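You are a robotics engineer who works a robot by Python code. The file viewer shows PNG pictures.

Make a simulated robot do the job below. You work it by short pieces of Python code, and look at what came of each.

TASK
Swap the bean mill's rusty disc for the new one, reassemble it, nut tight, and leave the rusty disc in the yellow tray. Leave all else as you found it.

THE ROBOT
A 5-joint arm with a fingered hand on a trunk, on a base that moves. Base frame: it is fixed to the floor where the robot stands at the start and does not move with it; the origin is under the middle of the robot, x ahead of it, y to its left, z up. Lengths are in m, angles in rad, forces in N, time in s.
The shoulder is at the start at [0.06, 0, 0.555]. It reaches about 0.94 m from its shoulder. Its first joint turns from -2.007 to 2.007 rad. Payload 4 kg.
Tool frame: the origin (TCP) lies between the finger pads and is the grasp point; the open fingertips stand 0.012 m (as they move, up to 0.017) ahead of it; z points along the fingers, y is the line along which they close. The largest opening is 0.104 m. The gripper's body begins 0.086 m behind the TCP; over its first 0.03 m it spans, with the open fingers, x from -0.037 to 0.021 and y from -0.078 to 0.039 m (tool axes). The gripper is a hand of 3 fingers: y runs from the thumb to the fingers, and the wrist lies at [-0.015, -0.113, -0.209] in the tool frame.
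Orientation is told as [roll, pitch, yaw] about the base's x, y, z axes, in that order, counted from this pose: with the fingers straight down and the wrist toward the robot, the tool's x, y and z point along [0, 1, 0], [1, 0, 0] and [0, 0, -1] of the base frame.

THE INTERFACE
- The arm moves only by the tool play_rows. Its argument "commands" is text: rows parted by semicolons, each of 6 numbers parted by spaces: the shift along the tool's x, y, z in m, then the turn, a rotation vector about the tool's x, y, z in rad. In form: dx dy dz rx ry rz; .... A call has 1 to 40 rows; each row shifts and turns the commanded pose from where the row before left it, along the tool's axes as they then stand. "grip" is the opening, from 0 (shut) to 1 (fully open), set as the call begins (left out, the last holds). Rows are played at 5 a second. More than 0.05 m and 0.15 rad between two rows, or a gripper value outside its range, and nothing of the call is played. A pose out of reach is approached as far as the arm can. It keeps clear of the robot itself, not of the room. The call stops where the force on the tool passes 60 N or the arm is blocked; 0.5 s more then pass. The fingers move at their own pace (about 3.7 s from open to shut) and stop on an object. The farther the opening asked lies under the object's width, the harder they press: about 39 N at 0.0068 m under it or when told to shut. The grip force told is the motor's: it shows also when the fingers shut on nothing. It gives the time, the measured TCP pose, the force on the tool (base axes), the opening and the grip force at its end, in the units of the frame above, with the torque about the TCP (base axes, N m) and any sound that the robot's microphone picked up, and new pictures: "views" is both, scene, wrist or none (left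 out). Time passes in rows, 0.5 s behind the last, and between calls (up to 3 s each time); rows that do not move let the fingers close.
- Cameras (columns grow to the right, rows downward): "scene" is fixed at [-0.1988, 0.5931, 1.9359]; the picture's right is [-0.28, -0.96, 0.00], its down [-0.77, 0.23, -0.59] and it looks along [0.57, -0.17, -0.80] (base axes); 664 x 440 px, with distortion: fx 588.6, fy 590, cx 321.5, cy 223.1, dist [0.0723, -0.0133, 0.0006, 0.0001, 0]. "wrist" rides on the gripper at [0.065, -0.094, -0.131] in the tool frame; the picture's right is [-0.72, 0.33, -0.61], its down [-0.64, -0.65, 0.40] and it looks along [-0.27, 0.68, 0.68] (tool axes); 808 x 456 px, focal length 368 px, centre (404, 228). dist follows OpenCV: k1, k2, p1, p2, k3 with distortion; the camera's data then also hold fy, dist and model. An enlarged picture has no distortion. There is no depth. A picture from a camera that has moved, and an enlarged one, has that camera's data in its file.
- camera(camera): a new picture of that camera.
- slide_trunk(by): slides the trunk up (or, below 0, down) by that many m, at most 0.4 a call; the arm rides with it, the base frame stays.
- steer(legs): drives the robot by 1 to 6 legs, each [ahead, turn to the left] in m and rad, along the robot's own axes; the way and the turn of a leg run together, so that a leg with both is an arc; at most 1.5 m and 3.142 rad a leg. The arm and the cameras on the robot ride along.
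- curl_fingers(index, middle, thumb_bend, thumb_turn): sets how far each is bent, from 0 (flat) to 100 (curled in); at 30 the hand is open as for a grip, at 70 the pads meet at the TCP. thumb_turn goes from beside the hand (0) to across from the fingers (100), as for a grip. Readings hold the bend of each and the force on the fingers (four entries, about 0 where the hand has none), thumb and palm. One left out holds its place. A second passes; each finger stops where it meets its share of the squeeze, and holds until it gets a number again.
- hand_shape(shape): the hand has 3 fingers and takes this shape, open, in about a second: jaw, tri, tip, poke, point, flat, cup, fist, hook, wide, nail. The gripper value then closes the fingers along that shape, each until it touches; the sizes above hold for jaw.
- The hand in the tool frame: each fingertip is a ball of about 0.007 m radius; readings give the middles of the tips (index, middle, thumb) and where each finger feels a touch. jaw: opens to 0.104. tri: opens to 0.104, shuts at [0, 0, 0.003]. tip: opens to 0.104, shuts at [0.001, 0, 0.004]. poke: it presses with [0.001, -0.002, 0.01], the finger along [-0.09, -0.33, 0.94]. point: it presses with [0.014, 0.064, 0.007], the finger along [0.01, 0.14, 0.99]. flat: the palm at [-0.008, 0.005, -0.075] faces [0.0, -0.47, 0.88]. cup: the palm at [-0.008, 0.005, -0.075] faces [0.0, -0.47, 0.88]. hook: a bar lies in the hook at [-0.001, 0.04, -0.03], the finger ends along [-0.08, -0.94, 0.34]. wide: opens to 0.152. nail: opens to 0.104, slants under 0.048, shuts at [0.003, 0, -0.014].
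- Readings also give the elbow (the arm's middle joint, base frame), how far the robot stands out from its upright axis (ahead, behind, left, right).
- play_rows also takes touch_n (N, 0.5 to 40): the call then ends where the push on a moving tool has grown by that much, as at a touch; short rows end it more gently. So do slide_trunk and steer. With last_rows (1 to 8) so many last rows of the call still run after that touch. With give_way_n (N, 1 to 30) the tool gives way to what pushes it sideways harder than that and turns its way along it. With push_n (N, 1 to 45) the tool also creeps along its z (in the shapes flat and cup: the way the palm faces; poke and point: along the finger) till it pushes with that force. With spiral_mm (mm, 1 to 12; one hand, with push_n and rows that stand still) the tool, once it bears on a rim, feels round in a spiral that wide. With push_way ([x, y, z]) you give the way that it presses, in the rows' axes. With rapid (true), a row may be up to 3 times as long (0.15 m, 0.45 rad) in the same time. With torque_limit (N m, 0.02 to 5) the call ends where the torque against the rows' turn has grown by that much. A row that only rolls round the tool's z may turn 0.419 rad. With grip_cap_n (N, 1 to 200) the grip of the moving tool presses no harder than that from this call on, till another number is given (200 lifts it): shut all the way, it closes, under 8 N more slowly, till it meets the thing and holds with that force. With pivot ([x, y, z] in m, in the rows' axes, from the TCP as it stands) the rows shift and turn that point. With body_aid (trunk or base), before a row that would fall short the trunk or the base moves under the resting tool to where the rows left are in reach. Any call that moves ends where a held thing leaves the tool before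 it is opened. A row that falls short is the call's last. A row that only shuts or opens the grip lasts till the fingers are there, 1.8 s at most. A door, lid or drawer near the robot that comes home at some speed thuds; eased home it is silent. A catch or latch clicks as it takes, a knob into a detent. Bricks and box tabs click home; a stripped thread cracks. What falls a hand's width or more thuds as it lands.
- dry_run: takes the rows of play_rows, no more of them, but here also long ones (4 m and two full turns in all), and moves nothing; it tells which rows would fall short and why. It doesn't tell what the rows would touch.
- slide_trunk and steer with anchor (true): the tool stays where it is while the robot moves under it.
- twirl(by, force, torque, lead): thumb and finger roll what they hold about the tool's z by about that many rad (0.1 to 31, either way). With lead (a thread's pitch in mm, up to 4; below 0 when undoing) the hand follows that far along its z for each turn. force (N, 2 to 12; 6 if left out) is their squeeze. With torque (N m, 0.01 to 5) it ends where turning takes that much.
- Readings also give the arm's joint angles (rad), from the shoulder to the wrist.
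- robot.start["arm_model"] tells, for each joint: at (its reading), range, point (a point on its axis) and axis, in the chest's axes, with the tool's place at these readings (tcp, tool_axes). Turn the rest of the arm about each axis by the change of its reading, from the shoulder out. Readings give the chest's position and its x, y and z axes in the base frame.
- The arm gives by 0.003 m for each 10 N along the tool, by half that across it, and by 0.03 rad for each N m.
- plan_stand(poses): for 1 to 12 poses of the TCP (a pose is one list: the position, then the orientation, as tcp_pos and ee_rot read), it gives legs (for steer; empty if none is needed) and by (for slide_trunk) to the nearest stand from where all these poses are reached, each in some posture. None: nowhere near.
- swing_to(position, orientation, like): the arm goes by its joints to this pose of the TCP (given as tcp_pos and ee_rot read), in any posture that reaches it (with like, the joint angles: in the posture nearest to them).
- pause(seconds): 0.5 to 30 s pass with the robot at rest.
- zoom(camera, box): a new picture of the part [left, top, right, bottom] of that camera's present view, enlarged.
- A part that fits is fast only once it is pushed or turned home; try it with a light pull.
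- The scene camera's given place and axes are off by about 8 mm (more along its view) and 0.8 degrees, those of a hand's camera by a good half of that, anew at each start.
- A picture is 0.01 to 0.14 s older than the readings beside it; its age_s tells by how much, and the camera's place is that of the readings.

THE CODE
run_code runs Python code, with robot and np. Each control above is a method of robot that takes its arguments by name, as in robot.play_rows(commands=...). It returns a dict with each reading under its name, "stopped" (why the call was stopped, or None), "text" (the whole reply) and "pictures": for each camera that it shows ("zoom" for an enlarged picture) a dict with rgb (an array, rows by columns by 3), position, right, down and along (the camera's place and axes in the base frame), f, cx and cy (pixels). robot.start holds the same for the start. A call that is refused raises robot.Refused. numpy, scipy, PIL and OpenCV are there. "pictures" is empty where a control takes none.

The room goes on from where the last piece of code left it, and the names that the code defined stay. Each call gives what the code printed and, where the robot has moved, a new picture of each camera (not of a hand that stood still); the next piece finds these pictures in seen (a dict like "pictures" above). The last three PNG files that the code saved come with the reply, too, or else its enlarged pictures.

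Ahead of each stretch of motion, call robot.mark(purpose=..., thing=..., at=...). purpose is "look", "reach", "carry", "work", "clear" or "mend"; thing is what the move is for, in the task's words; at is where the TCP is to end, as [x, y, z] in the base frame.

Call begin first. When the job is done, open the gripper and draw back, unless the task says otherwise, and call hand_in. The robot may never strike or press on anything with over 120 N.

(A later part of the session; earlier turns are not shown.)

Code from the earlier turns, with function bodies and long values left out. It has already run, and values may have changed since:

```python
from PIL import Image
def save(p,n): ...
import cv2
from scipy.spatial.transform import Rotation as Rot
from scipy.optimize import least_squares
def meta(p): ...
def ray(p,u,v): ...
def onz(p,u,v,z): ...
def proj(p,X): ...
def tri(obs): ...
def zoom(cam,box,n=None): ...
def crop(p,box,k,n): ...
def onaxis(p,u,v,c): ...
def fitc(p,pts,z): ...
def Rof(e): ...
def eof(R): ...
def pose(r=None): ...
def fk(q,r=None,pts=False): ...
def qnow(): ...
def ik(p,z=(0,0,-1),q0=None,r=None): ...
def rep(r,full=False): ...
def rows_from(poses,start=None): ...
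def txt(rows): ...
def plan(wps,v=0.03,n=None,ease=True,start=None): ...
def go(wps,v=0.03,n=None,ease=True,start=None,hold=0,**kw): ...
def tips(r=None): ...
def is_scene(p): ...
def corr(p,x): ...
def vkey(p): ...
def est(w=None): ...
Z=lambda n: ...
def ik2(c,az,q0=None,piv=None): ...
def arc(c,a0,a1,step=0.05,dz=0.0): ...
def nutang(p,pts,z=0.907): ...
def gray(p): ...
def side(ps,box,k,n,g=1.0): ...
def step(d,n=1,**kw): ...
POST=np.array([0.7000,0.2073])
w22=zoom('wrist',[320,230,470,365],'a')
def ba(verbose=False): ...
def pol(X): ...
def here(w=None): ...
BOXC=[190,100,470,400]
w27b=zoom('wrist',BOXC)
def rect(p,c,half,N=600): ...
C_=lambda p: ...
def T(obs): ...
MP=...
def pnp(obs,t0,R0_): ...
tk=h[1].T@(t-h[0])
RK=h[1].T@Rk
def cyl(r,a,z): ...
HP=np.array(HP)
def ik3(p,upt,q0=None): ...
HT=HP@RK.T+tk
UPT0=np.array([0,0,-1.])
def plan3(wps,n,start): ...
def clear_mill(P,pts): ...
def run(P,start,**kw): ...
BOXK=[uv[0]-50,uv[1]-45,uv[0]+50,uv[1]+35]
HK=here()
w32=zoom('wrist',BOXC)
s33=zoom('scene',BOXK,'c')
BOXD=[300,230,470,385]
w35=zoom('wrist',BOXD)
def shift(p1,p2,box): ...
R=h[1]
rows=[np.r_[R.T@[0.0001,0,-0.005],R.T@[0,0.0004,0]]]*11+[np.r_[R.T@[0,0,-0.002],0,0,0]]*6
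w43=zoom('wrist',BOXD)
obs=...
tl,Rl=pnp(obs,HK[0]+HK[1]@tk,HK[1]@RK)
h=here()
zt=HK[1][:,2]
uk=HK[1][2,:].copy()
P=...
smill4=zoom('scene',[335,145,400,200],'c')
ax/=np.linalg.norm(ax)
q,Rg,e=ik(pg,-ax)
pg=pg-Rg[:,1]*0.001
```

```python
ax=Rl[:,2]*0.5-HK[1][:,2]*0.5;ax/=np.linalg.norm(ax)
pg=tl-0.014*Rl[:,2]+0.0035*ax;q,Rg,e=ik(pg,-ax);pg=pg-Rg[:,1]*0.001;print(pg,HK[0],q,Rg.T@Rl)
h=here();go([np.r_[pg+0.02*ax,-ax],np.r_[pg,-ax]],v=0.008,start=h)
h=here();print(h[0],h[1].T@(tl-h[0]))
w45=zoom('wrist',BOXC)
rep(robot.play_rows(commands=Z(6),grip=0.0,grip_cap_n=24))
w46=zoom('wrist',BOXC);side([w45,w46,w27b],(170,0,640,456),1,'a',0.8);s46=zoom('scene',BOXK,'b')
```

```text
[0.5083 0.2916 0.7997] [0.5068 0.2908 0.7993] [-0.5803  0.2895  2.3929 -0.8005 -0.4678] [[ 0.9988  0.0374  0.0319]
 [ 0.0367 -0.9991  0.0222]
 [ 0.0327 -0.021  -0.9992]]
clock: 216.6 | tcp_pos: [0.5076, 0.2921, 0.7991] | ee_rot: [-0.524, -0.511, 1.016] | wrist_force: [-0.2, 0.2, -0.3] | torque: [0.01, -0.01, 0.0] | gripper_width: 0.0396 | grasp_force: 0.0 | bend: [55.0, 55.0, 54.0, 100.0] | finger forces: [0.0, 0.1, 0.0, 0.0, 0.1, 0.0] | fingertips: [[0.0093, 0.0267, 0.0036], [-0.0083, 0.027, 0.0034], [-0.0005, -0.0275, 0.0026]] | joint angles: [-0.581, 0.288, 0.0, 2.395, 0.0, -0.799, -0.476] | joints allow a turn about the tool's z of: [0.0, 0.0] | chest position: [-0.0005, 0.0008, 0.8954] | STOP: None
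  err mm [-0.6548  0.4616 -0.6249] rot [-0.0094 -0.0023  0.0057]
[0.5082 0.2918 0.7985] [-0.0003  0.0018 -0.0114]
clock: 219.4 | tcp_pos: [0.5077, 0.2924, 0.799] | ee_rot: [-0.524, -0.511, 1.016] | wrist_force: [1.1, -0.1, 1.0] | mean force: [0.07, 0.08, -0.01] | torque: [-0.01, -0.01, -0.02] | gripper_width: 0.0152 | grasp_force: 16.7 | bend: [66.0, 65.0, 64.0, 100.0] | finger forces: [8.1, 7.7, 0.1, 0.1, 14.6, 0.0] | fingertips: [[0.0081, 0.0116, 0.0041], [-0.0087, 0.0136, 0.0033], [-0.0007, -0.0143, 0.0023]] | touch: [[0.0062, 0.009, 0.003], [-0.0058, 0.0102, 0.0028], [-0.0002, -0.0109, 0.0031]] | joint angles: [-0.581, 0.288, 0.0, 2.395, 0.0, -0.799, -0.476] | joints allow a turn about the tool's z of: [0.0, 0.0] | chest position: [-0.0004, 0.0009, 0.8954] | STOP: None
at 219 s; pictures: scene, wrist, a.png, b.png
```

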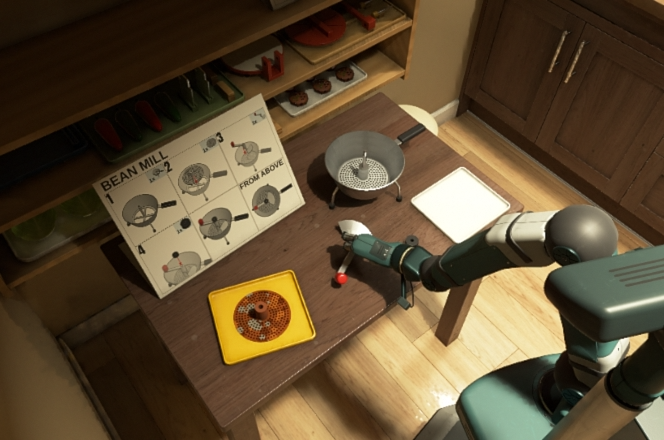

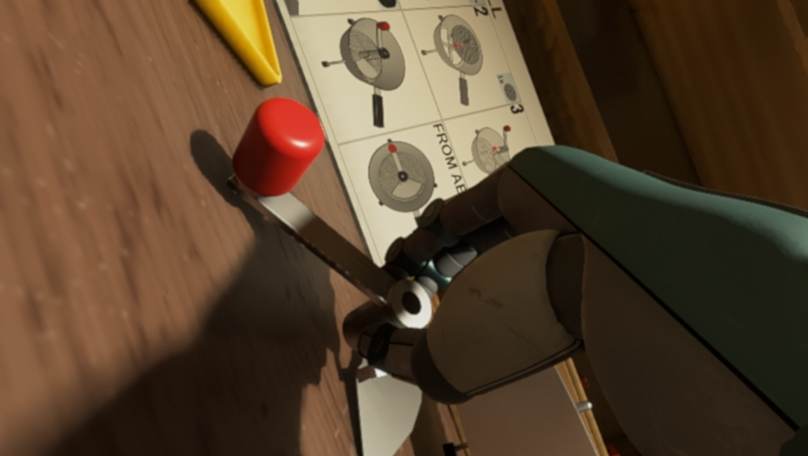

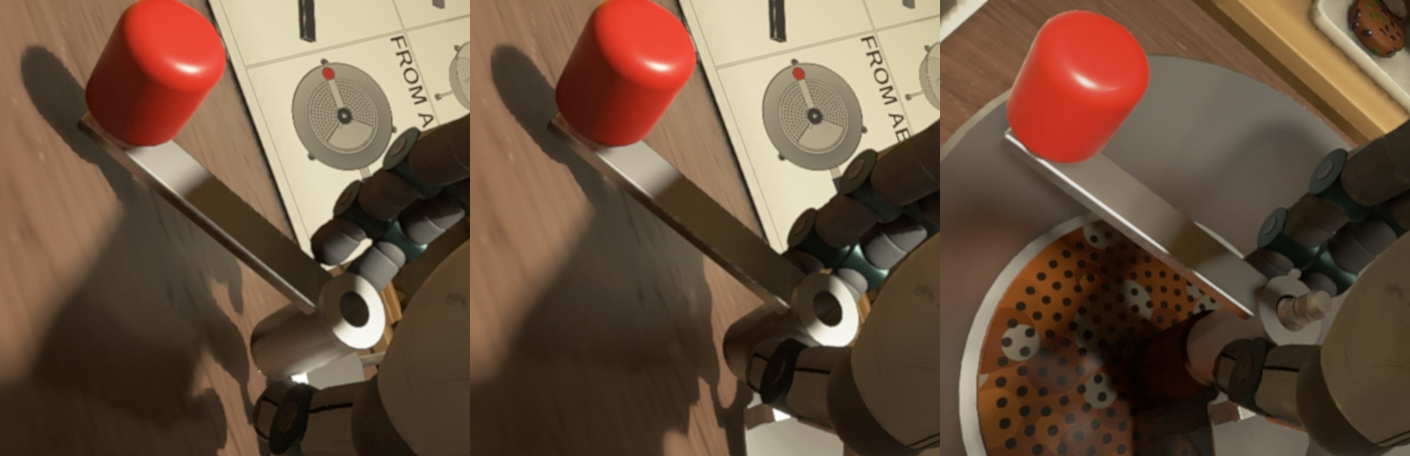

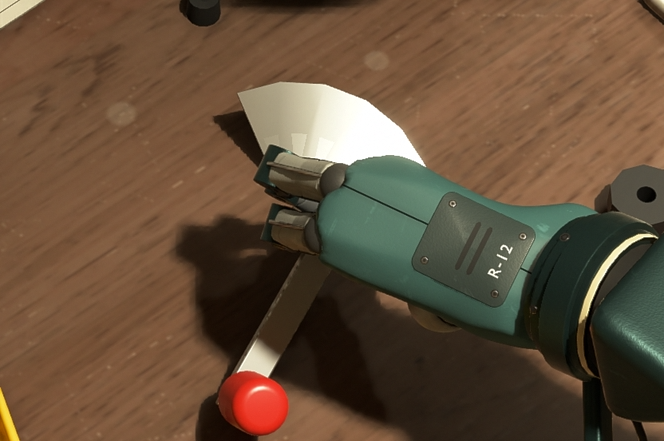

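```python
h=here();uk=h[1][2,:].copy()
P=plan3([(h[0]+[0,0,0.03],uk),([0.515,0.286,0.91],uk),([0.60,0.25,0.985],0.6*UPT0+0.4*uk),([0.685,0.213,0.995],UPT0),([0.6995,0.207,0.975],UPT0)],24,h);print(clear_mill(P[:-2],HT))
robot.mark(purpose='carry',thing='crank',at=[0.70,0.207,0.8775])
run([h]+P,h)
w47=zoom('wrist',BOXC);w48=zoom('wrist',[320,270,470,456]);s48=zoom('scene',[330,110,400,155],'c')
side([w47],(170,0,640,456),2,'a',0.7);side([w48],(200,0,600,456),2,'b',0.6)
```

```text
0.020932554149463156
max row 0.020560626126868767 0.09625830351065484
clock: 224.9 | tcp_pos: [0.7007, 0.2053, 0.975] | ee_rot: [0.004, 0.0, 0.281] | wrist_force: [0.3, 0.2, -0.1] | torque: [-0.03, -0.03, 0.01] | gripper_width: 0.0133 | grasp_force: 23.7 | bend: [66.0, 66.0, 64.0, 100.0] | finger forces: [12.3, 13.2, 0.0, 0.0, 21.6, 0.0] | fingertips: [[0.0081, 0.0116, 0.0041], [-0.0087, 0.0136, 0.0033], [-0.0003, -0.0132, 0.0017]] | touch: [[0.0058, 0.0091, 0.0034], [-0.0065, 0.0111, 0.0037], [-0.0001, -0.0083, 0.0031]] | joint angles: [-0.286, 0.524, 0.0, 1.112, 0.0, 0.86, 0.007] | joints allow a turn about the tool's z of: [0.0, 0.0] | chest position: [-0.0005, 0.0008, 0.8954] | STOP: None
  here [0.6998 0.2053 0.9748] err mm [ 0.2708 -1.7435 -0.2382] rot [ 0.0039  0.0008 -0.0083]
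at 225 s; pictures: scene, wrist, c.png, a.png, b.png
```

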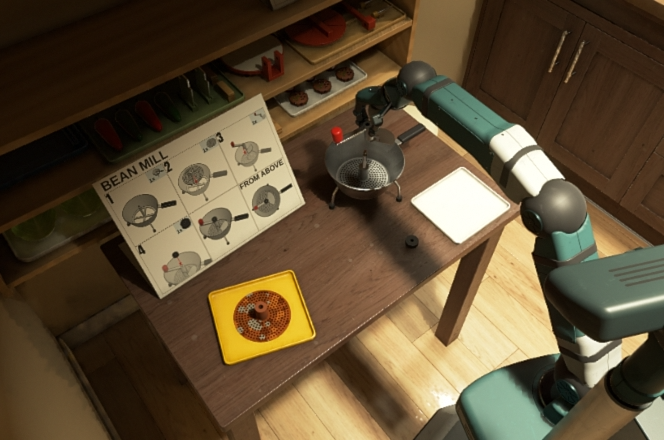

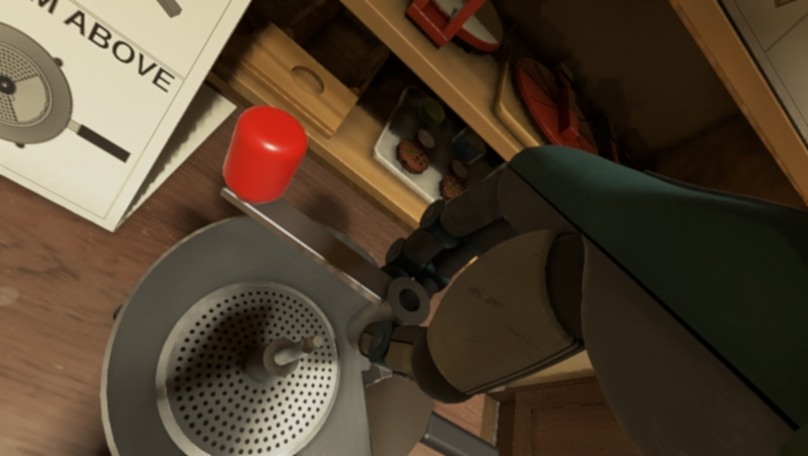

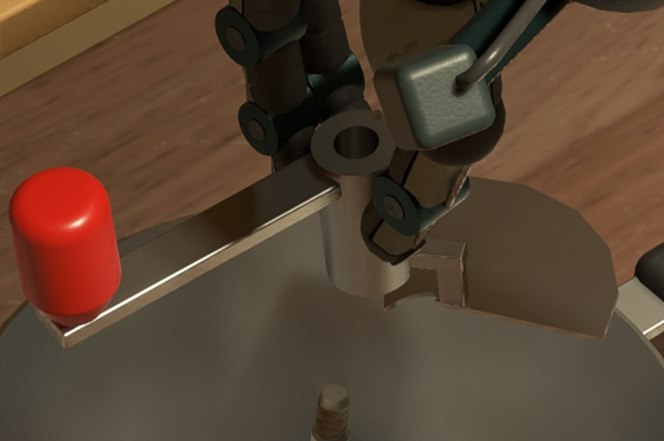

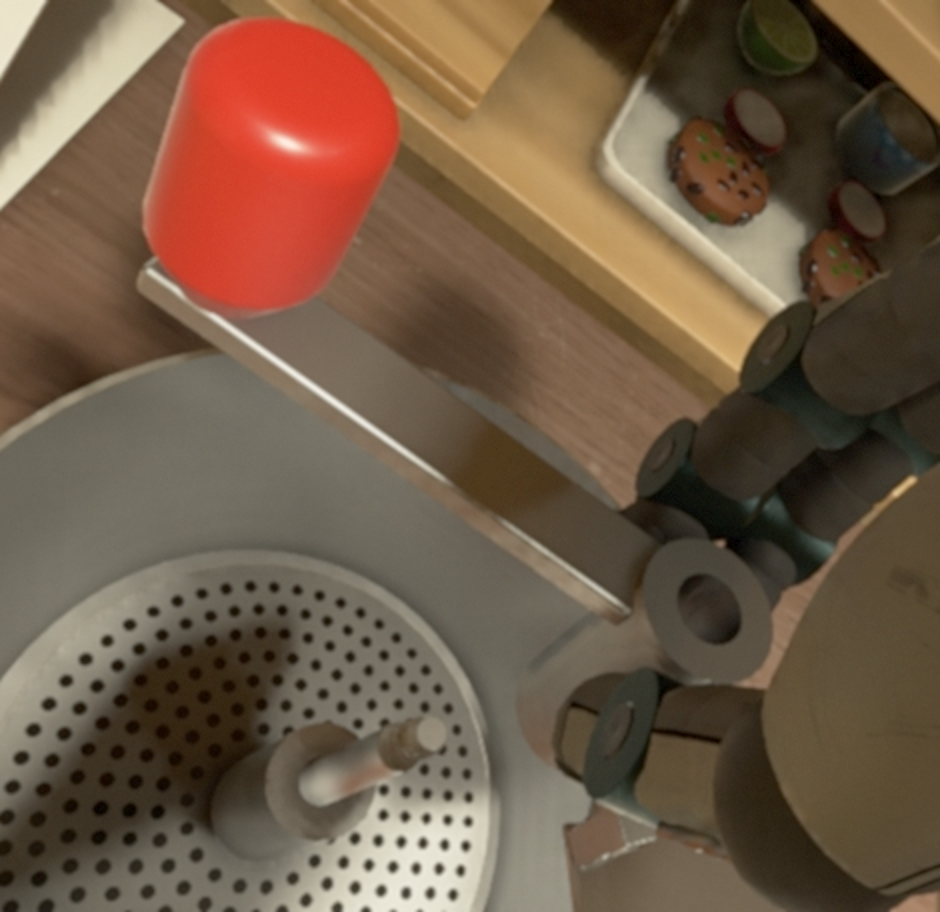

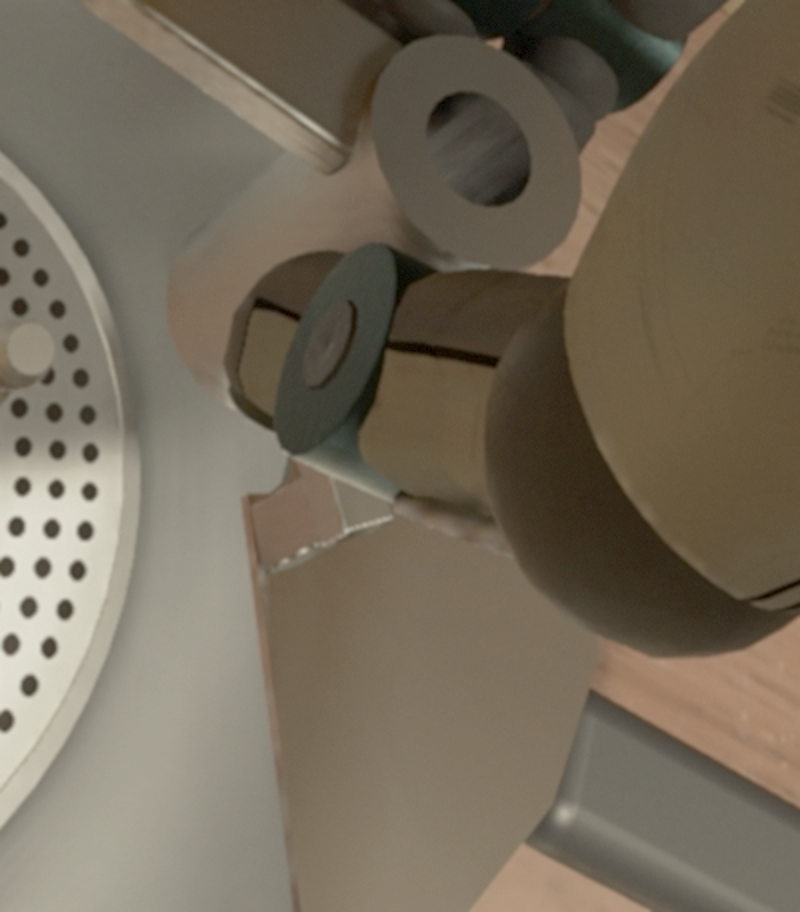

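```python
h=here(w48)
obs=[('top',s48,356,143),('top',w48,439.5,74.5),('ac',s48,339,185),('ac',w48,373.5,77),('ae',s48,66,334),('ae',w47,170+73,134),('k1',s48,466,243),('k2',s48,460,259),('bo',s48,603,337),('li',s48,385,307)]
t,Rk=pnp(obs,h[0]+h[1]@tk,h[1]@RK);print(t,Rot.from_matrix(Rk).as_euler('xyz',degrees=True),Rk[:,2],t+Rk@MP['bot'])
tk=h[1].T@(t-h[0]);RK=h[1].T@Rk;print(tk,RK)
print('post tip',T([(s48,334,393),(w48,216,174)]),onz(C_(w48),216,174,0.9028),onz(C_(s48),334,393,0.9028))
def overlay(p,t,Rk,box,k,n):
    im=(255*(np.asarray(p['rgb'])/255.)**0.6).astype('uint8')[box[1]:box[3],box[0]:box[2]];im=cv2.resize(im,None,fx=k,fy=k,interpolation=cv2.INTER_CUBIC)
    for z in (0,-0.043):
        for a in range(0,360,15):
            uv=(proj(C_(p),t+Rk@cyl(.011,a,z))-box[:2])*k;cv2.circle(im,(int(uv[0]),int(uv[1])),2,(0,255,0),-1)
    Image.fromarray(im).save(n+'.png')
overlay(s48,t,Rk,np.array([280,90,480,330]),3,'a');overlay(w48,t,Rk,np.array([250,0,520,260]),3,'b')
```

```text
res mm [-0.1 -0.4  0.2  1.1 -0.6  0.1 -0.   1.1 -2.   0.2 -0.1  0.4  0.7 -0.8  0.8 -0.7 -0.1 -0.2 -1.1  0.7]
[0.7008 0.2065 0.9878] [  2.5438   7.6486 103.2234] [0.0128 0.1396 0.9901] [0.7003 0.2005 0.9452]
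[ 0.0009  0.0014 -0.0131] [[ 0.9893  0.056   0.1345]
 [ 0.0495 -0.9975  0.0513]
 [ 0.1371 -0.0441 -0.9896]]
post tip (array([0.7008, 0.207 , 0.9012]), [0.0005, 0.0005]) [0.7003 0.2078 0.9028] [0.6991 0.2072 0.9028]
at 225 s; pictures: a.png, b.png
```

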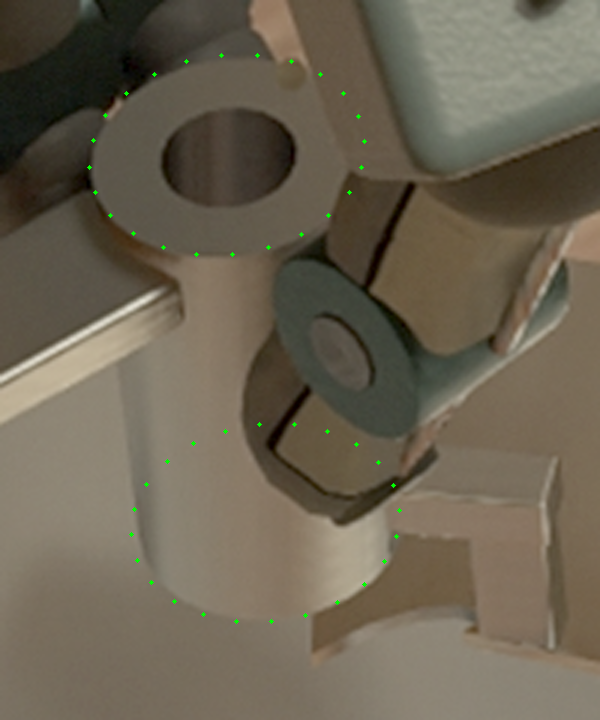

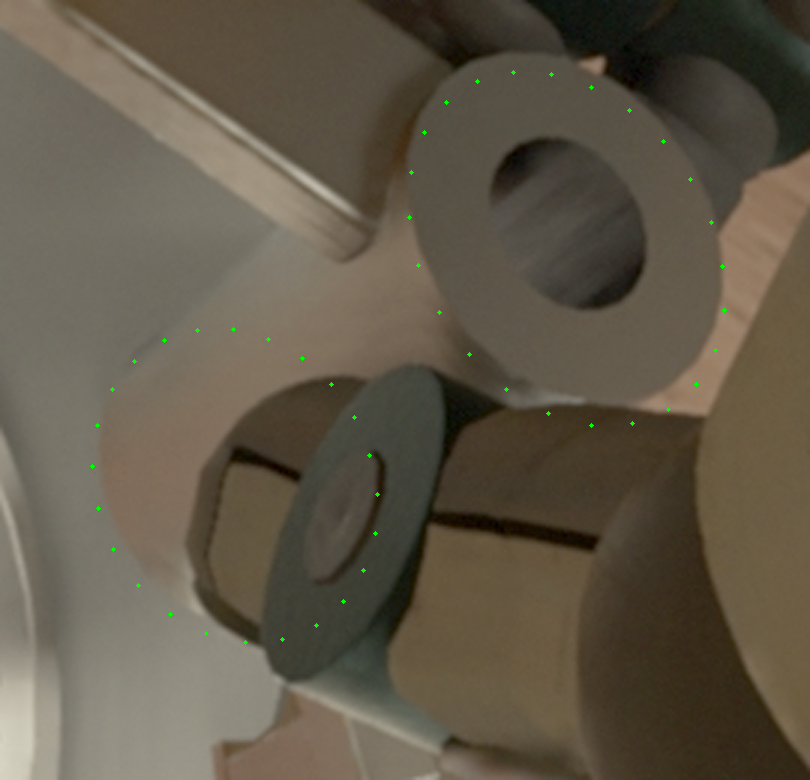

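```python
def place_axis(zbot,xy=POST):
    upt=RK[:,2];b=tk+RK@MP['bot'];p=np.r_[xy,zbot+0.03]
    for _ in range(3):
        q,R,e=ik3(p,upt);p=np.r_[xy,zbot]-R@b
    return p,upt
P=plan3([place_axis(0.928),place_axis(0.909)],9,h);print(P[-1][0],eof(P[-1][1]))
run(P,h)
w49=zoom('wrist',BOXC);w50=zoom('wrist',[300,260,450,400]);s50=zoom('scene',[330,125,400,170],'c')
side([w47,w49],(170,0,640,456),1,'a',0.7);side([w50],(100,0,650,456),2,'b',0.6)
```

```text
[0.6992 0.208  0.9389] [ 0.1351 -0.0513  0.1143]
max row 0.007079158853235314 0.05297219013546684
clock: 227.2 | tcp_pos: [0.6991, 0.2075, 0.9384] | ee_rot: [0.128, -0.048, 0.122] | wrist_force: [0.5, -0.9, -0.9] | torque: [-0.04, 0.03, -0.01] | gripper_width: 0.0133 | grasp_force: 23.4 | bend: [66.0, 66.0, 64.0, 100.0] | finger forces: [11.9, 13.9, 0.0, 0.0, 21.9, 0.0] | fingertips: [[0.0081, 0.0116, 0.0041], [-0.0087, 0.0136, 0.0033], [-0.0009, -0.014, 0.0023]] | touch: [[0.0061, 0.009, 0.003], [-0.0069, 0.0109, 0.0043], [-0.0012, -0.0083, 0.0027]] | joint angles: [-0.281, 0.478, 0.0, 1.311, 0.0, 0.648, 0.199] | joints allow a turn about the tool's z of: [0.0, 0.0] | chest position: [-0.0004, 0.0008, 0.8954] | STOP: None
  here [0.6989 0.2077 0.9386] err mm [-0.3639 -0.3208 -0.2587] rot [-0.0074  0.0021  0.0073]
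at 227 s; pictures: scene, wrist, c.png, a.png, b.png
```

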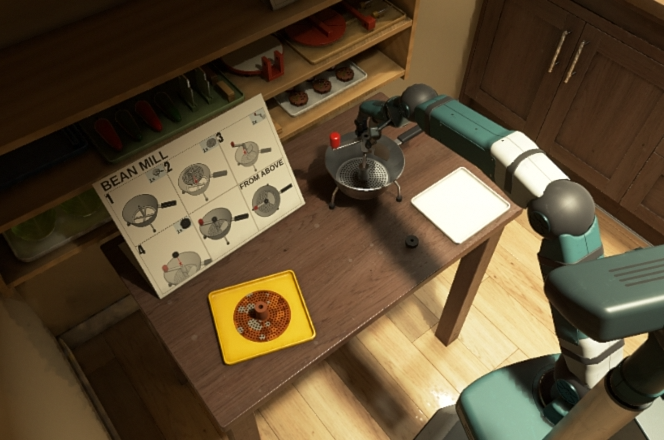

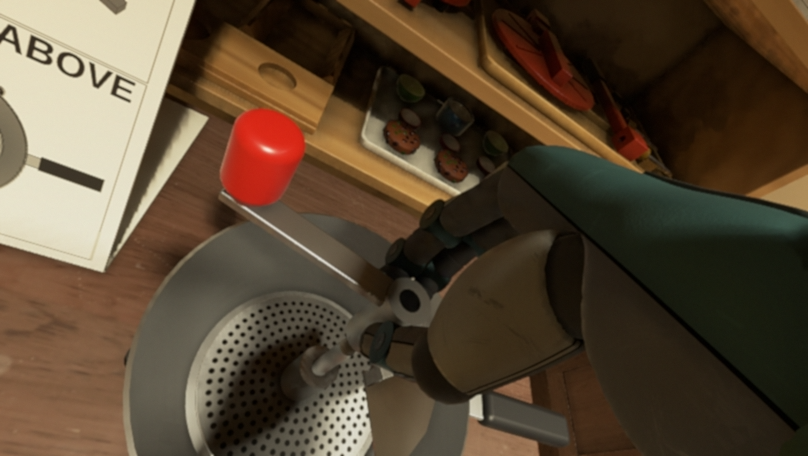

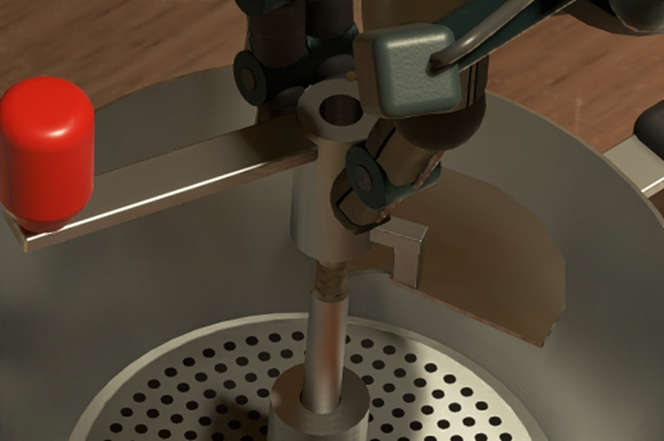

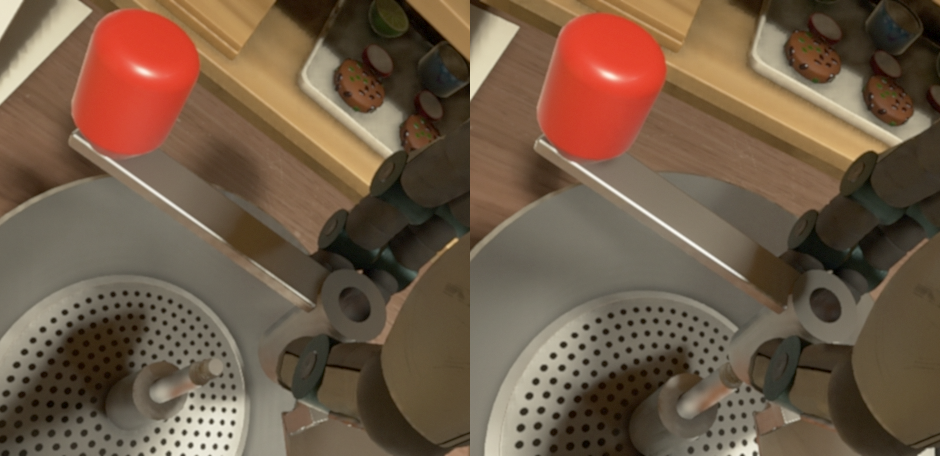

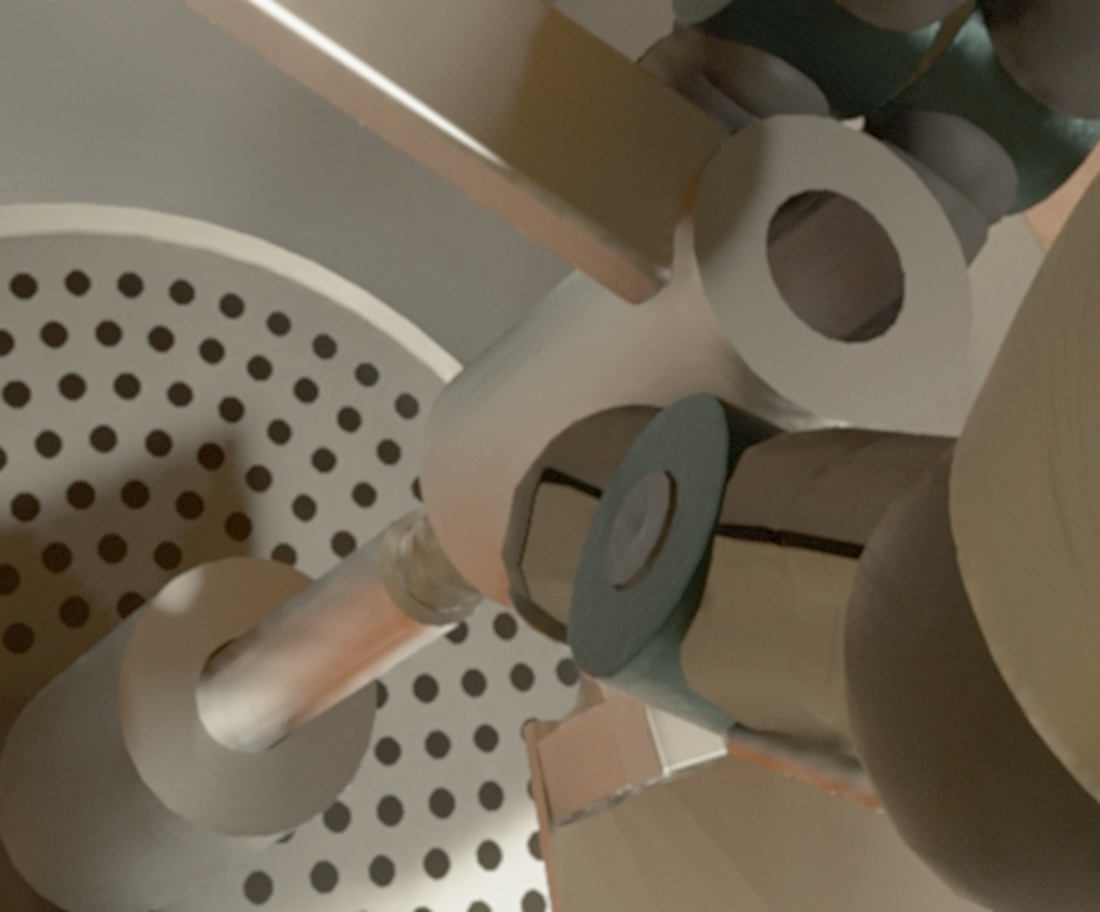

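```python
h=here(w50)
def W(u,v): return (100+u/2,v/2)
def pnp2(obs,edges,touch,t0,R0_):
    def f(x):
        R=Rot.from_rotvec(x[3:6]).as_matrix()@R0_;t=t0+x[:3];o=[]
        def cam(p):
            c=C_(p)
            return c if is_scene(p) else dict(c,position=c['position']+x[6:9])
        for k,p,u,v,s in obs:
            c=cam(p);X=t+R@MP[k] if isinstance(k,str) else k;o.append((proj(c,X)-[u,v])*((X-c['position'])@c['along'])/c['f']*1000/s)
        for z,p,u,v in edges:
            oo,d=ray(cam(p),u,v);cz=t+R[:,2]*z;X=oo+d*((cz-oo)@R[:,2])/(d@R[:,2]);o.append([(np.linalg.norm(X-cz)-0.011)/0.0002])
        for X in touch:
            e=h[0]+x[6:9]*0.5+h[1]@X-t;o.append([(np.linalg.norm(e-R[:,2]*(e@R[:,2]))-0.011)/0.0006])
        o.append(x[6:9]/0.0007)
        return np.concatenate(o)
    s=least_squares(f,np.zeros(9),x_scale=0.01,loss='soft_l1');print('res',np.round(s.fun,1));return t0+s.x[:3],Rot.from_rotvec(s.x[3:6]).as_matrix()@R0_
hub=onz(C_(smill4),301,174,0.8462);print(hub)
obs=[('top',s50,341,110,.2),('top',w50,*W(836,266),.2),('ae',s50,25,238,1.),('ae',w49,170+67,138,1.),('k1',s50,428,226,1.),('k2',s50,420,241,1.),('bo',s50,544,345,1.),(hub,w50,*W(247,696),.3)]
edges=[(0,w50,*W(u,v)) for u,v in [(694,230),(800,115),(971,300),(900,153),(735,350),(810,412)]]+[(-0.043,w50,*W(u,v)) for u,v in [(422,465),(432,415),(440,545),(480,591)]]+[(-0.043,s50,330,263),(-0.043,s50,297,250),(-0.043,s50,360,254)]
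t,Rk=pnp2(obs,edges,np.array([[0.006,0.009,0.0032],[-0.0067,0.011,0.004],[-0.0007,-0.0083,0.003]]),h[0]+h[1]@tk,h[1]@RK)
print(t,Rk[:,2],'bottom',t+Rk@MP['bot'])
tk=h[1].T@(t-h[0]);RK=h[1].T@Rk
overlay(s50,t,Rk,np.array([250,60,450,330]),3,'a');overlay(w50,t,Rk,np.array([250,30,620,340]),2,'b')
```

```text
[0.6994 0.2074 0.8462]
res [-0.8 -0.2  0.5  0.  -1.5  0.7  0.7  0.   0.9 -0.2  0.8 -0.3 -0.3 -0.7 -1.2  0.6 -0.1  0.  -1.2  1.4  0.1 -0.3 -0.8 -1.5  1.3  1.2  0.   0.3 -2.6 -1.4  0.1
 -2.  -0.5  1.6 -0.2]
[0.7002 0.2082 0.9519] [-0.0078  0.0129  0.9999] bottom [0.7006 0.2076 0.9089]
at 227 s; pictures: a.png, b.png
```

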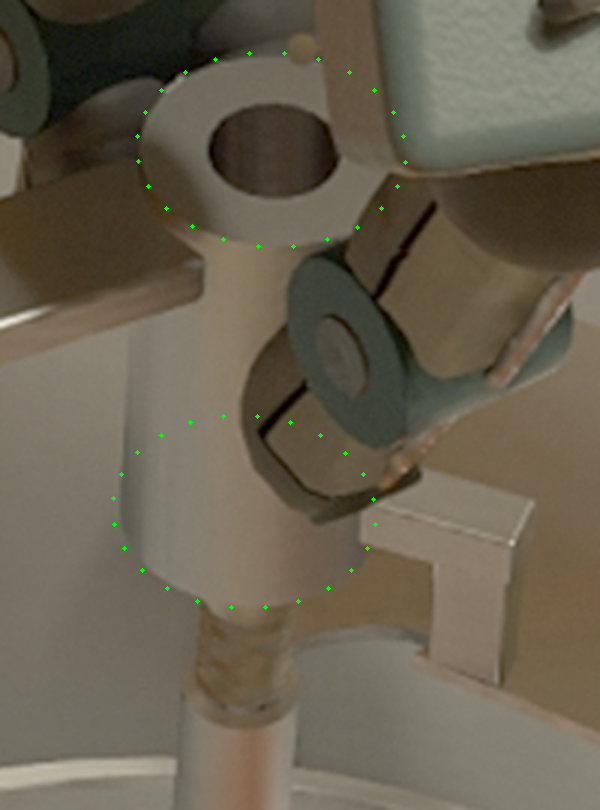

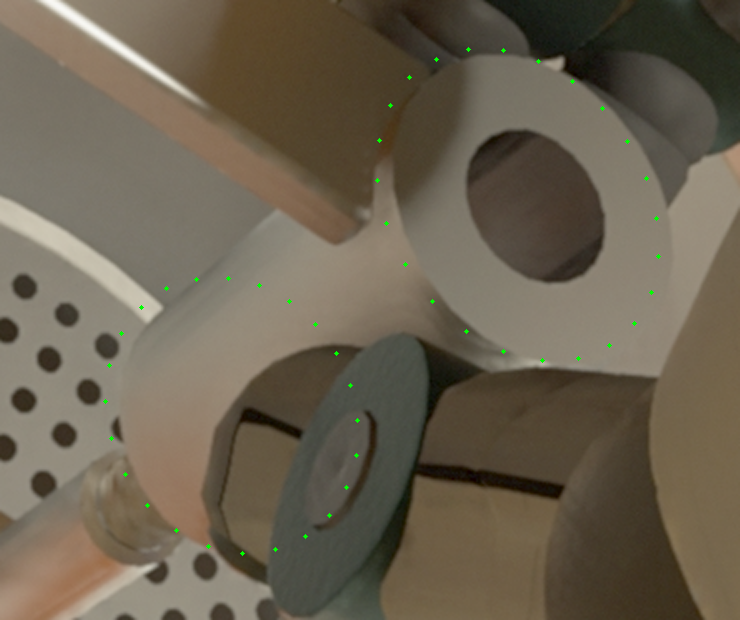

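```python
R=h[1];rows=[np.r_[R.T@[-0.0005,-0.0005,-0.002],0,0,0]]+[np.r_[R.T@[0,0,-0.003],0,0,0]]*10
r=rep(robot.play_rows(commands=txt(rows),touch_n=3))
h=here();print(h[0],eof(h[1]),h[0]+h[1]@(tk+RK@MP['bot']))
w51=zoom('wrist',[300,260,450,400]);s51=zoom('scene',[330,135,400,180],'b');side([w50,w51],(100,0,650,456),1,'a',0.6)
```

```text
clock: 229.7 | tcp_pos: [0.699, 0.2089, 0.9066] | ee_rot: [0.128, -0.048, 0.122] | wrist_force: [0.4, -0.2, -1.1] | torque: [-0.05, -0.03, -0.04] | gripper_width: 0.0133 | grasp_force: 24.3 | bend: [66.0, 65.0, 64.0, 100.0] | finger forces: [11.8, 14.2, 0.0, 0.0, 21.4, 0.0] | fingertips: [[0.0081, 0.0116, 0.0041], [-0.0087, 0.0136, 0.0033], [-0.0009, -0.014, 0.0023]] | touch: [[0.006, 0.0086, 0.0028], [-0.0075, 0.0101, 0.0034], [-0.0005, -0.0089, 0.0021]] | joint angles: [-0.283, 0.49, 0.0, 1.382, 0.0, 0.564, 0.199] | joints allow a turn about the tool's z of: [0.0, 0.0] | chest position: [-0.0003, 0.0009, 0.8954] | STOP: None
[0.6983 0.2089 0.9061] [ 0.1278 -0.0496  0.1232] [0.7001 0.2088 0.8765]
at 230 s; pictures: scene, wrist, b.png, a.png
```

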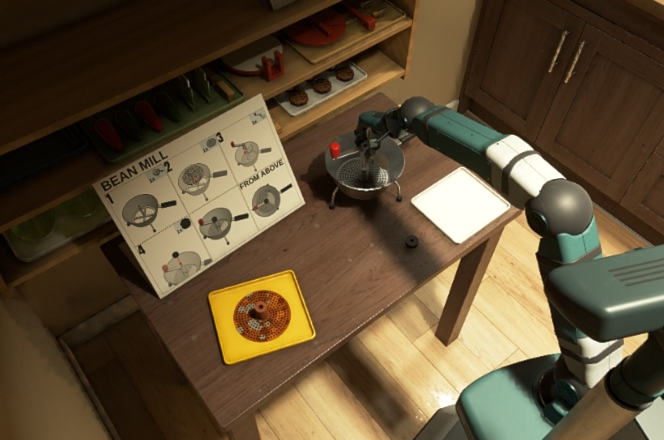

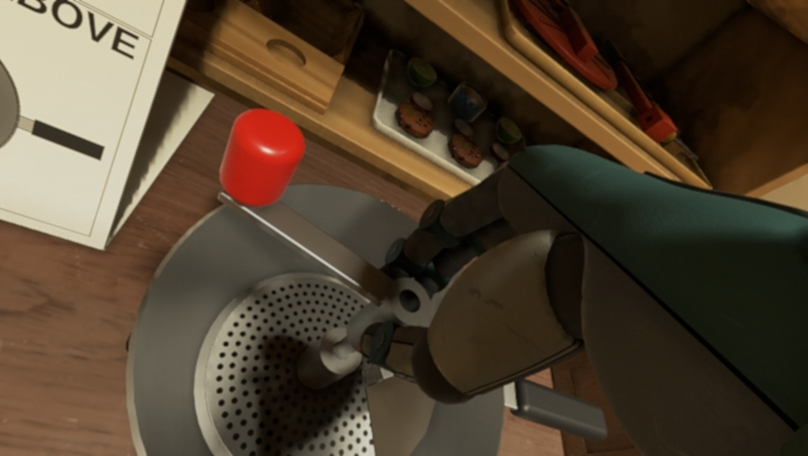

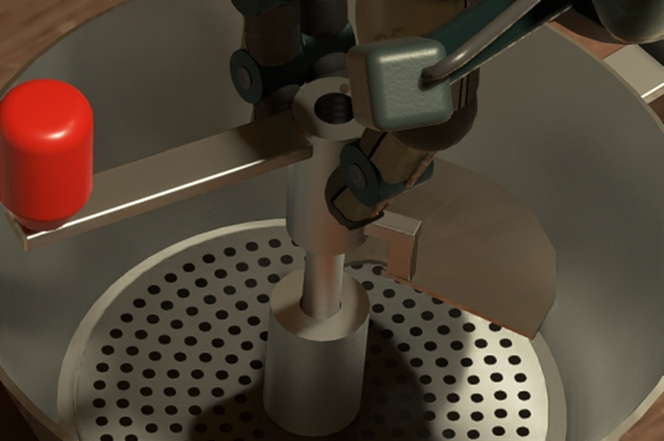

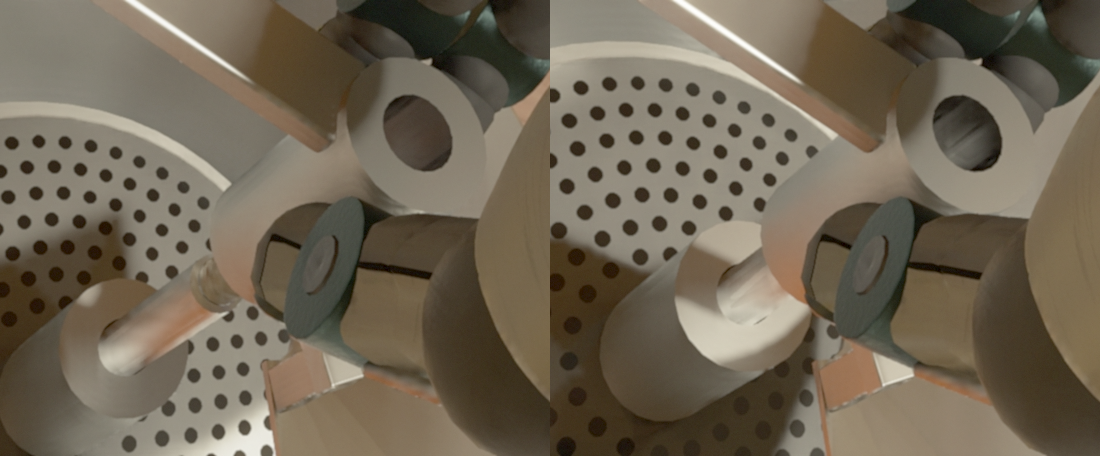

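```python
R=h[1];rows=[np.r_[R.T@[0,-0.0002,-0.004],0,0,0]]*6+[np.r_[R.T@[0,0,-0.002],0,0,0]]*6
r=rep(robot.play_rows(commands=txt(rows),touch_n=5))
h=here();print(h[0],eof(h[1]),h[0]+h[1]@(tk+RK@MP['bot']))
w52=zoom('wrist',BOXD,'a');s52=zoom('scene',[330,125,400,195],'b')
```

```text
clock: 232.8 | tcp_pos: [0.6997, 0.2071, 0.8752] | ee_rot: [0.128, -0.048, 0.122] | wrist_force: [-1.0, 0.4, 1.6] | torque: [-0.03, -0.02, 0.01] | gripper_width: 0.014 | grasp_force: 23.9 | bend: [66.0, 66.0, 64.0, 100.0] | finger forces: [12.2, 14.0, 0.1, 0.1, 22.0, 0.0] | fingertips: [[0.0081, 0.0116, 0.0041], [-0.0087, 0.0136, 0.0033], [-0.0009, -0.014, 0.0023]] | touch: [[0.0058, 0.0089, 0.0033], [-0.0063, 0.011, 0.0033], [-0.0016, -0.0085, 0.0023]] | joint angles: [-0.281, 0.515, 0.0, 1.436, 0.0, 0.485, 0.199] | joints allow a turn about the tool's z of: [0.0, 0.0] | chest position: [-0.0005, 0.0009, 0.8954] | stopped in row 12: the force on the tool changed by as much as was asked; the commanded pose now lies on the row's line, as far along as the tool got | STOP: stopped in row 12: the force on the tool changed by as much as was asked; the commanded pose now lies on the row's line, as far along as the tool got
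[0.6992 0.2073 0.875 ] [ 0.1276 -0.0494  0.1217] [0.701  0.2072 0.8453]
at 233 s; pictures: scene, wrist, a.png, b.png
```

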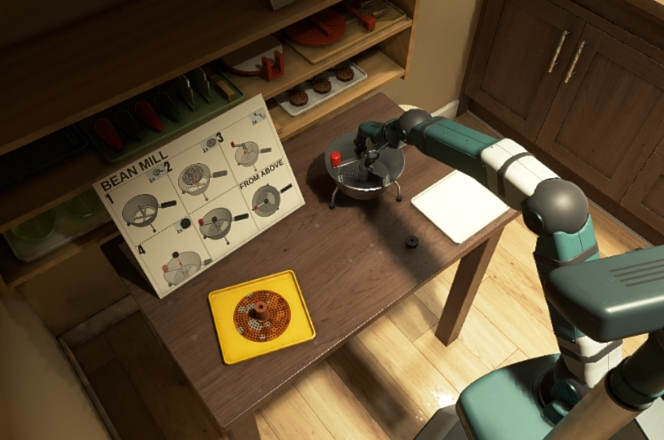

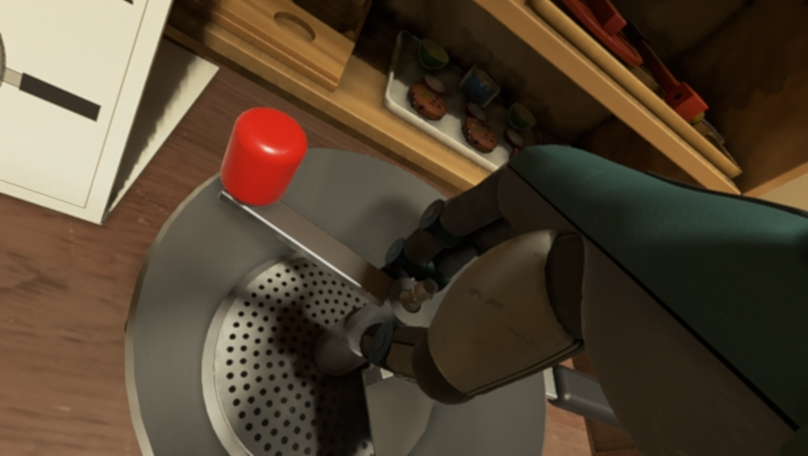

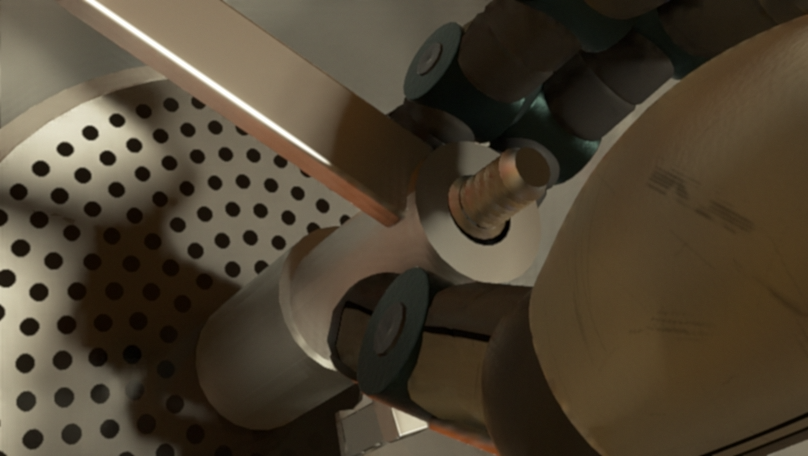

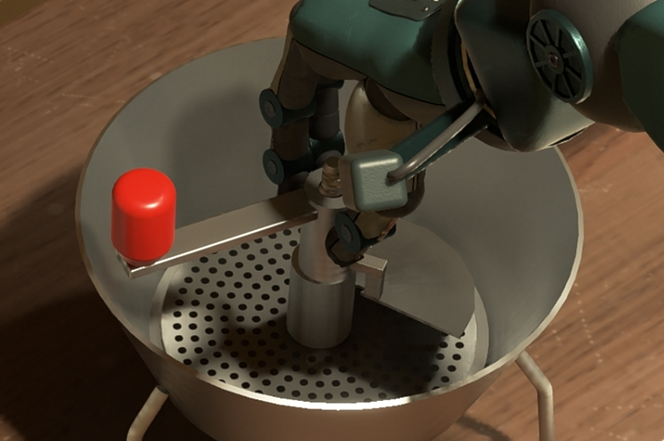

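```python
robot.mark(purpose='clear',thing='crank',at=[0.699,0.207,0.93])
rep(robot.play_rows(commands=Z(1),grip=0.40))
h=here();uk=h[1][2,:].copy()
P=plan3([(h[0]+[0,0,0.03],uk),([0.69,0.204,0.935],0.7*uk+0.3*UPT0),([0.57,0.17,0.925],UPT0),([0.5001,0.1502,0.83],UPT0)],16,h)
robot.mark(purpose='reach',thing='nut',at=[0.5,0.15,0.777])
run(P,h)
rep(robot.hand_shape(shape='tip'))
go([[0.5001,0.1502,0.7995]],v=0.015,start=here(),grip=0.42)
h=here();print(h[0],eof(h[1]))
BOXN=[320,230,470,365]
w53=zoom('wrist',BOXN,'a');smill5=zoom('scene',[335,145,400,200],'c');print(proj(C_(w53),[0.5001,0.15,0.7799]))
```

```text
clock: 234.0 | tcp_pos: [0.6997, 0.2072, 0.8748] | ee_rot: [0.128, -0.048, 0.122] | wrist_force: [-0.4, -0.5, 0.3] | mean force: [-0.01, 0.15, 0.51] | torque: [-0.02, 0.04, -0.02] | gripper_width: 0.0426 | grasp_force: 0.0 | bend: [54.0, 54.0, 53.0, 100.0] | finger forces: [0.1, 0.0, 0.1, 0.0, 0.0, 0.0] | fingertips: [[0.008, 0.0279, 0.0046], [-0.0091, 0.0276, 0.0035], [0.0007, -0.0285, 0.0035]] | joint angles: [-0.281, 0.515, 0.0, 1.436, 0.0, 0.483, 0.199] | joints allow a turn about the tool's z of: [0.0, 0.0] | chest position: [-0.0005, 0.0008, 0.8954] | STOP: None
max row 0.030747793715827747 0.04282245934910915
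clock: 237.6 | tcp_pos: [0.4991, 0.1511, 0.8292] | ee_rot: [0.004, -0.005, 0.292] | wrist_force: [-0.8, 0.3, -0.3] | torque: [-0.01, 0.03, -0.01] | gripper_width: 0.043 | grasp_force: 0.0 | bend: [54.0, 54.0, 52.0, 100.0] | finger forces: [0.0, 0.1, 0.0, 0.0, 0.0, 0.1] | fingertips: [[0.008, 0.0279, 0.0046], [-0.0091, 0.0276, 0.0035], [0.0007, -0.0285, 0.0035]] | joint angles: [-0.297, 0.037, 0.0, 2.213, 0.0, 0.239, 0.005] | joints allow a turn about the tool's z of: [0.0, 0.0] | chest position: [-0.0005, 0.0007, 0.8954] | STOP: None
  here [0.4987 0.1505 0.8298] err mm [-1.4053  0.3382 -0.1567] rot [ 0.005  -0.0054 -0.0024]
clock: 238.5 | tcp_pos: [0.4993, 0.1512, 0.8294] | ee_rot: [0.004, -0.004, 0.292] | wrist_force: [0.0, -0.2, -0.4] | torque: [0.03, 0.02, 0.0] | gripper_width: 0.1025 | grasp_force: 0.0 | bend: [31.0, 90.0, 33.0, 98.0] | finger forces: [0.1, 0.0, 0.0, 0.0, 0.0, 0.0] | fingertips: [[0.0007, 0.0567, 0.0025], [-0.0091, -0.0036, -0.0417], [0.0, -0.0582, 0.0019]] | joint angles: [-0.297, 0.037, 0.0, 2.213, 0.0, 0.241, 0.005] | chest position: [-0.0005, 0.0008, 0.8954] | STOP: None
clock: 239.6 | tcp_pos: [0.4997, 0.1498, 0.7988] | ee_rot: [0.003, 0.008, 0.293] | wrist_force: [0.5, 0.0, 0.3] | torque: [0.01, 0.0, 0.0] | gripper_width: 0.0446 | grasp_force: 7.7 | bend: [55.0, 94.0, 54.0, 100.0] | finger forces: [0.0, 0.0, 0.0, 0.1, 0.1, 0.0] | fingertips: [[0.0, 0.0261, 0.003], [-0.0087, -0.0044, -0.0481], [0.0002, -0.0263, 0.0022]] | joint angles: [-0.295, 0.101, 0.0, 2.238, 0.0, 0.164, 0.003] | joints allow a turn about the tool's z of: [0.0, 0.0] | chest position: [-0.0004, 0.0008, 0.8954] | STOP: None
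  err mm [-0.4 -0.4 -0.7] rot [ 0.0006  0.0085 -0.0016]
[0.4993 0.1501 0.7984] [0.0018 0.0076 0.2929]
[324.6188 310.8458]
at 240 s; pictures: scene, wrist, a.png, c.png
```

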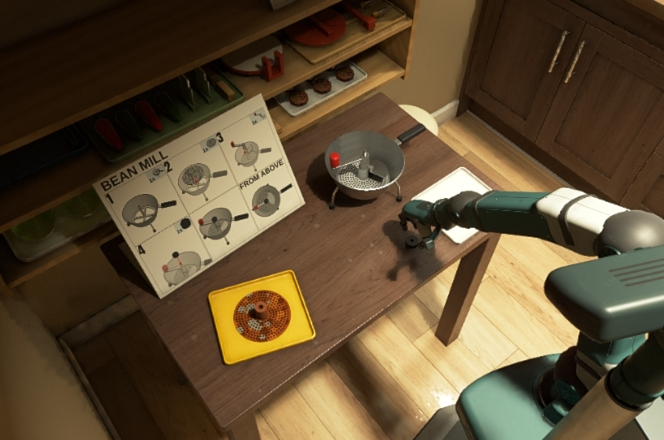

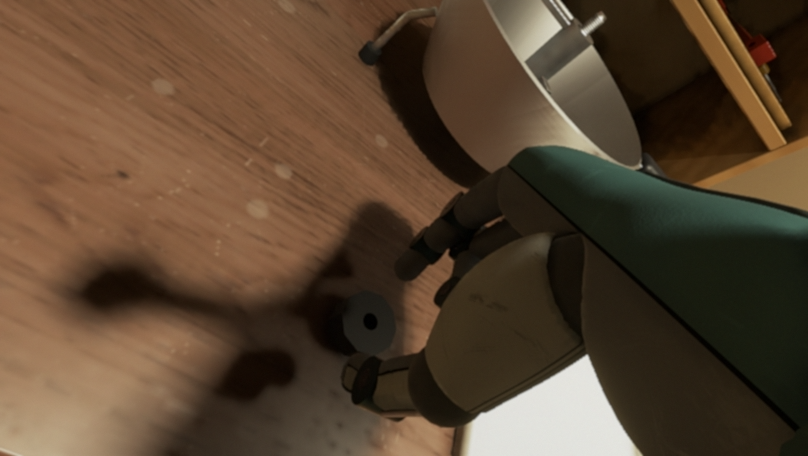

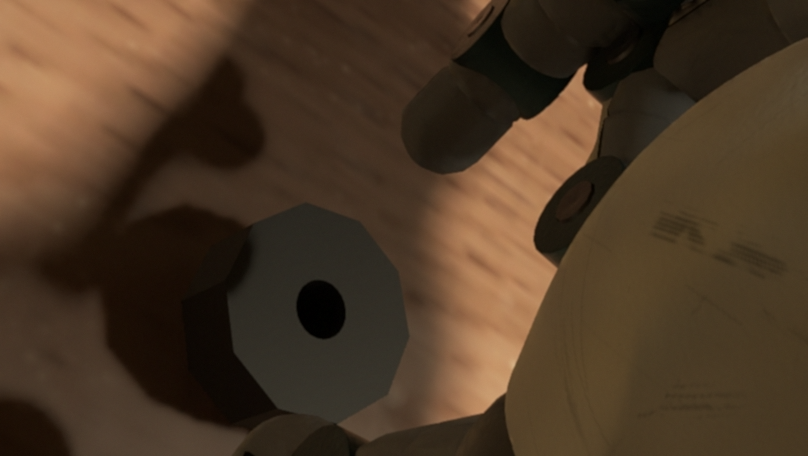

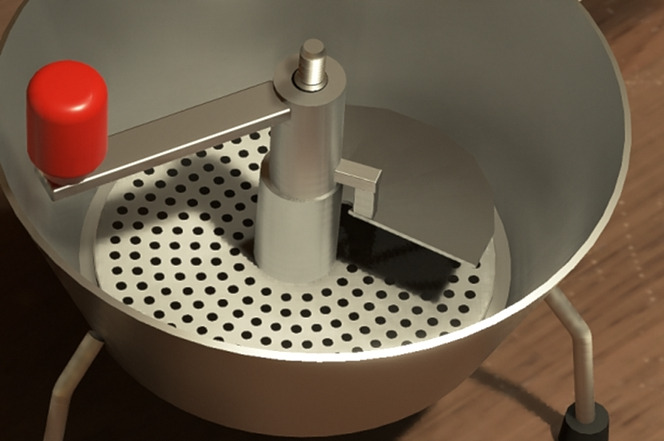

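```python
R=h[1];d=np.array([0.4999,0.1502,0.7776])-h[0]
rep(robot.play_rows(commands=txt([np.r_[R.T@d/4,R.T@[0,-0.001,0]]]*4)))
h=here();print(h[0],eof(h[1]));w54=zoom('wrist',BOXN)
rep(robot.play_rows(commands=Z(5),grip=0.0,grip_cap_n=8))
h=here();print(h[0],eof(h[1]));w55=zoom('wrist',BOXN);side([w22,w54,w55],(200,100,600,456),1,'a',0.6)
```

```text
clock: 240.8 | tcp_pos: [0.5015, 0.151, 0.7765] | ee_rot: [0.001, 0.004, 0.294] | wrist_force: [0.9, 0.5, -0.7] | torque: [0.02, 0.0, -0.01] | gripper_width: 0.0442 | grasp_force: 0.1 | bend: [53.0, 93.0, 54.0, 100.0] | finger forces: [0.0, 0.0, 0.0, 0.1, 0.0, 0.1] | fingertips: [[-0.0001, 0.0296, 0.0041], [-0.0089, -0.0042, -0.0471], [0.0007, -0.0299, 0.0029]] | joint angles: [-0.295, 0.148, 0.0, 2.258, 0.0, 0.093, 0.0] | joints allow a turn about the tool's z of: [0.0, 0.0] | chest position: [-0.0004, 0.0008, 0.8954] | STOP: None
[0.5008 0.1502 0.7769] [-0.0001  0.0029  0.2947]
clock: 242.9 | tcp_pos: [0.5013, 0.1509, 0.7767] | ee_rot: [0.001, 0.004, 0.294] | wrist_force: [0.3, 0.9, -0.1] | mean force: [-0.02, 0.0, 0.06] | torque: [-0.02, -0.03, -0.01] | gripper_width: 0.0272 | grasp_force: 7.6 | bend: [60.0, 99.0, 60.0, 100.0] | finger forces: [7.9, 0.1, 0.0, 0.1, 7.8, 0.0] | fingertips: [[0.0004, 0.02, 0.0038], [-0.0091, -0.0037, -0.057], [0.0001, -0.02, 0.0032]] | touch: [[0.0002, 0.0155, 0.0035], -, [-0.0008, -0.0148, 0.0031]] | joint angles: [-0.295, 0.147, 0.0, 2.258, 0.0, 0.093, 0.0] | joints allow a turn about the tool's z of: [0.0, 0.0] | chest position: [-0.0005, 0.0008, 0.8954] | STOP: None
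[0.5007 0.1502 0.7772] [-0.0001  0.0025  0.2947]
at 243 s; pictures: scene, wrist, a.png
```

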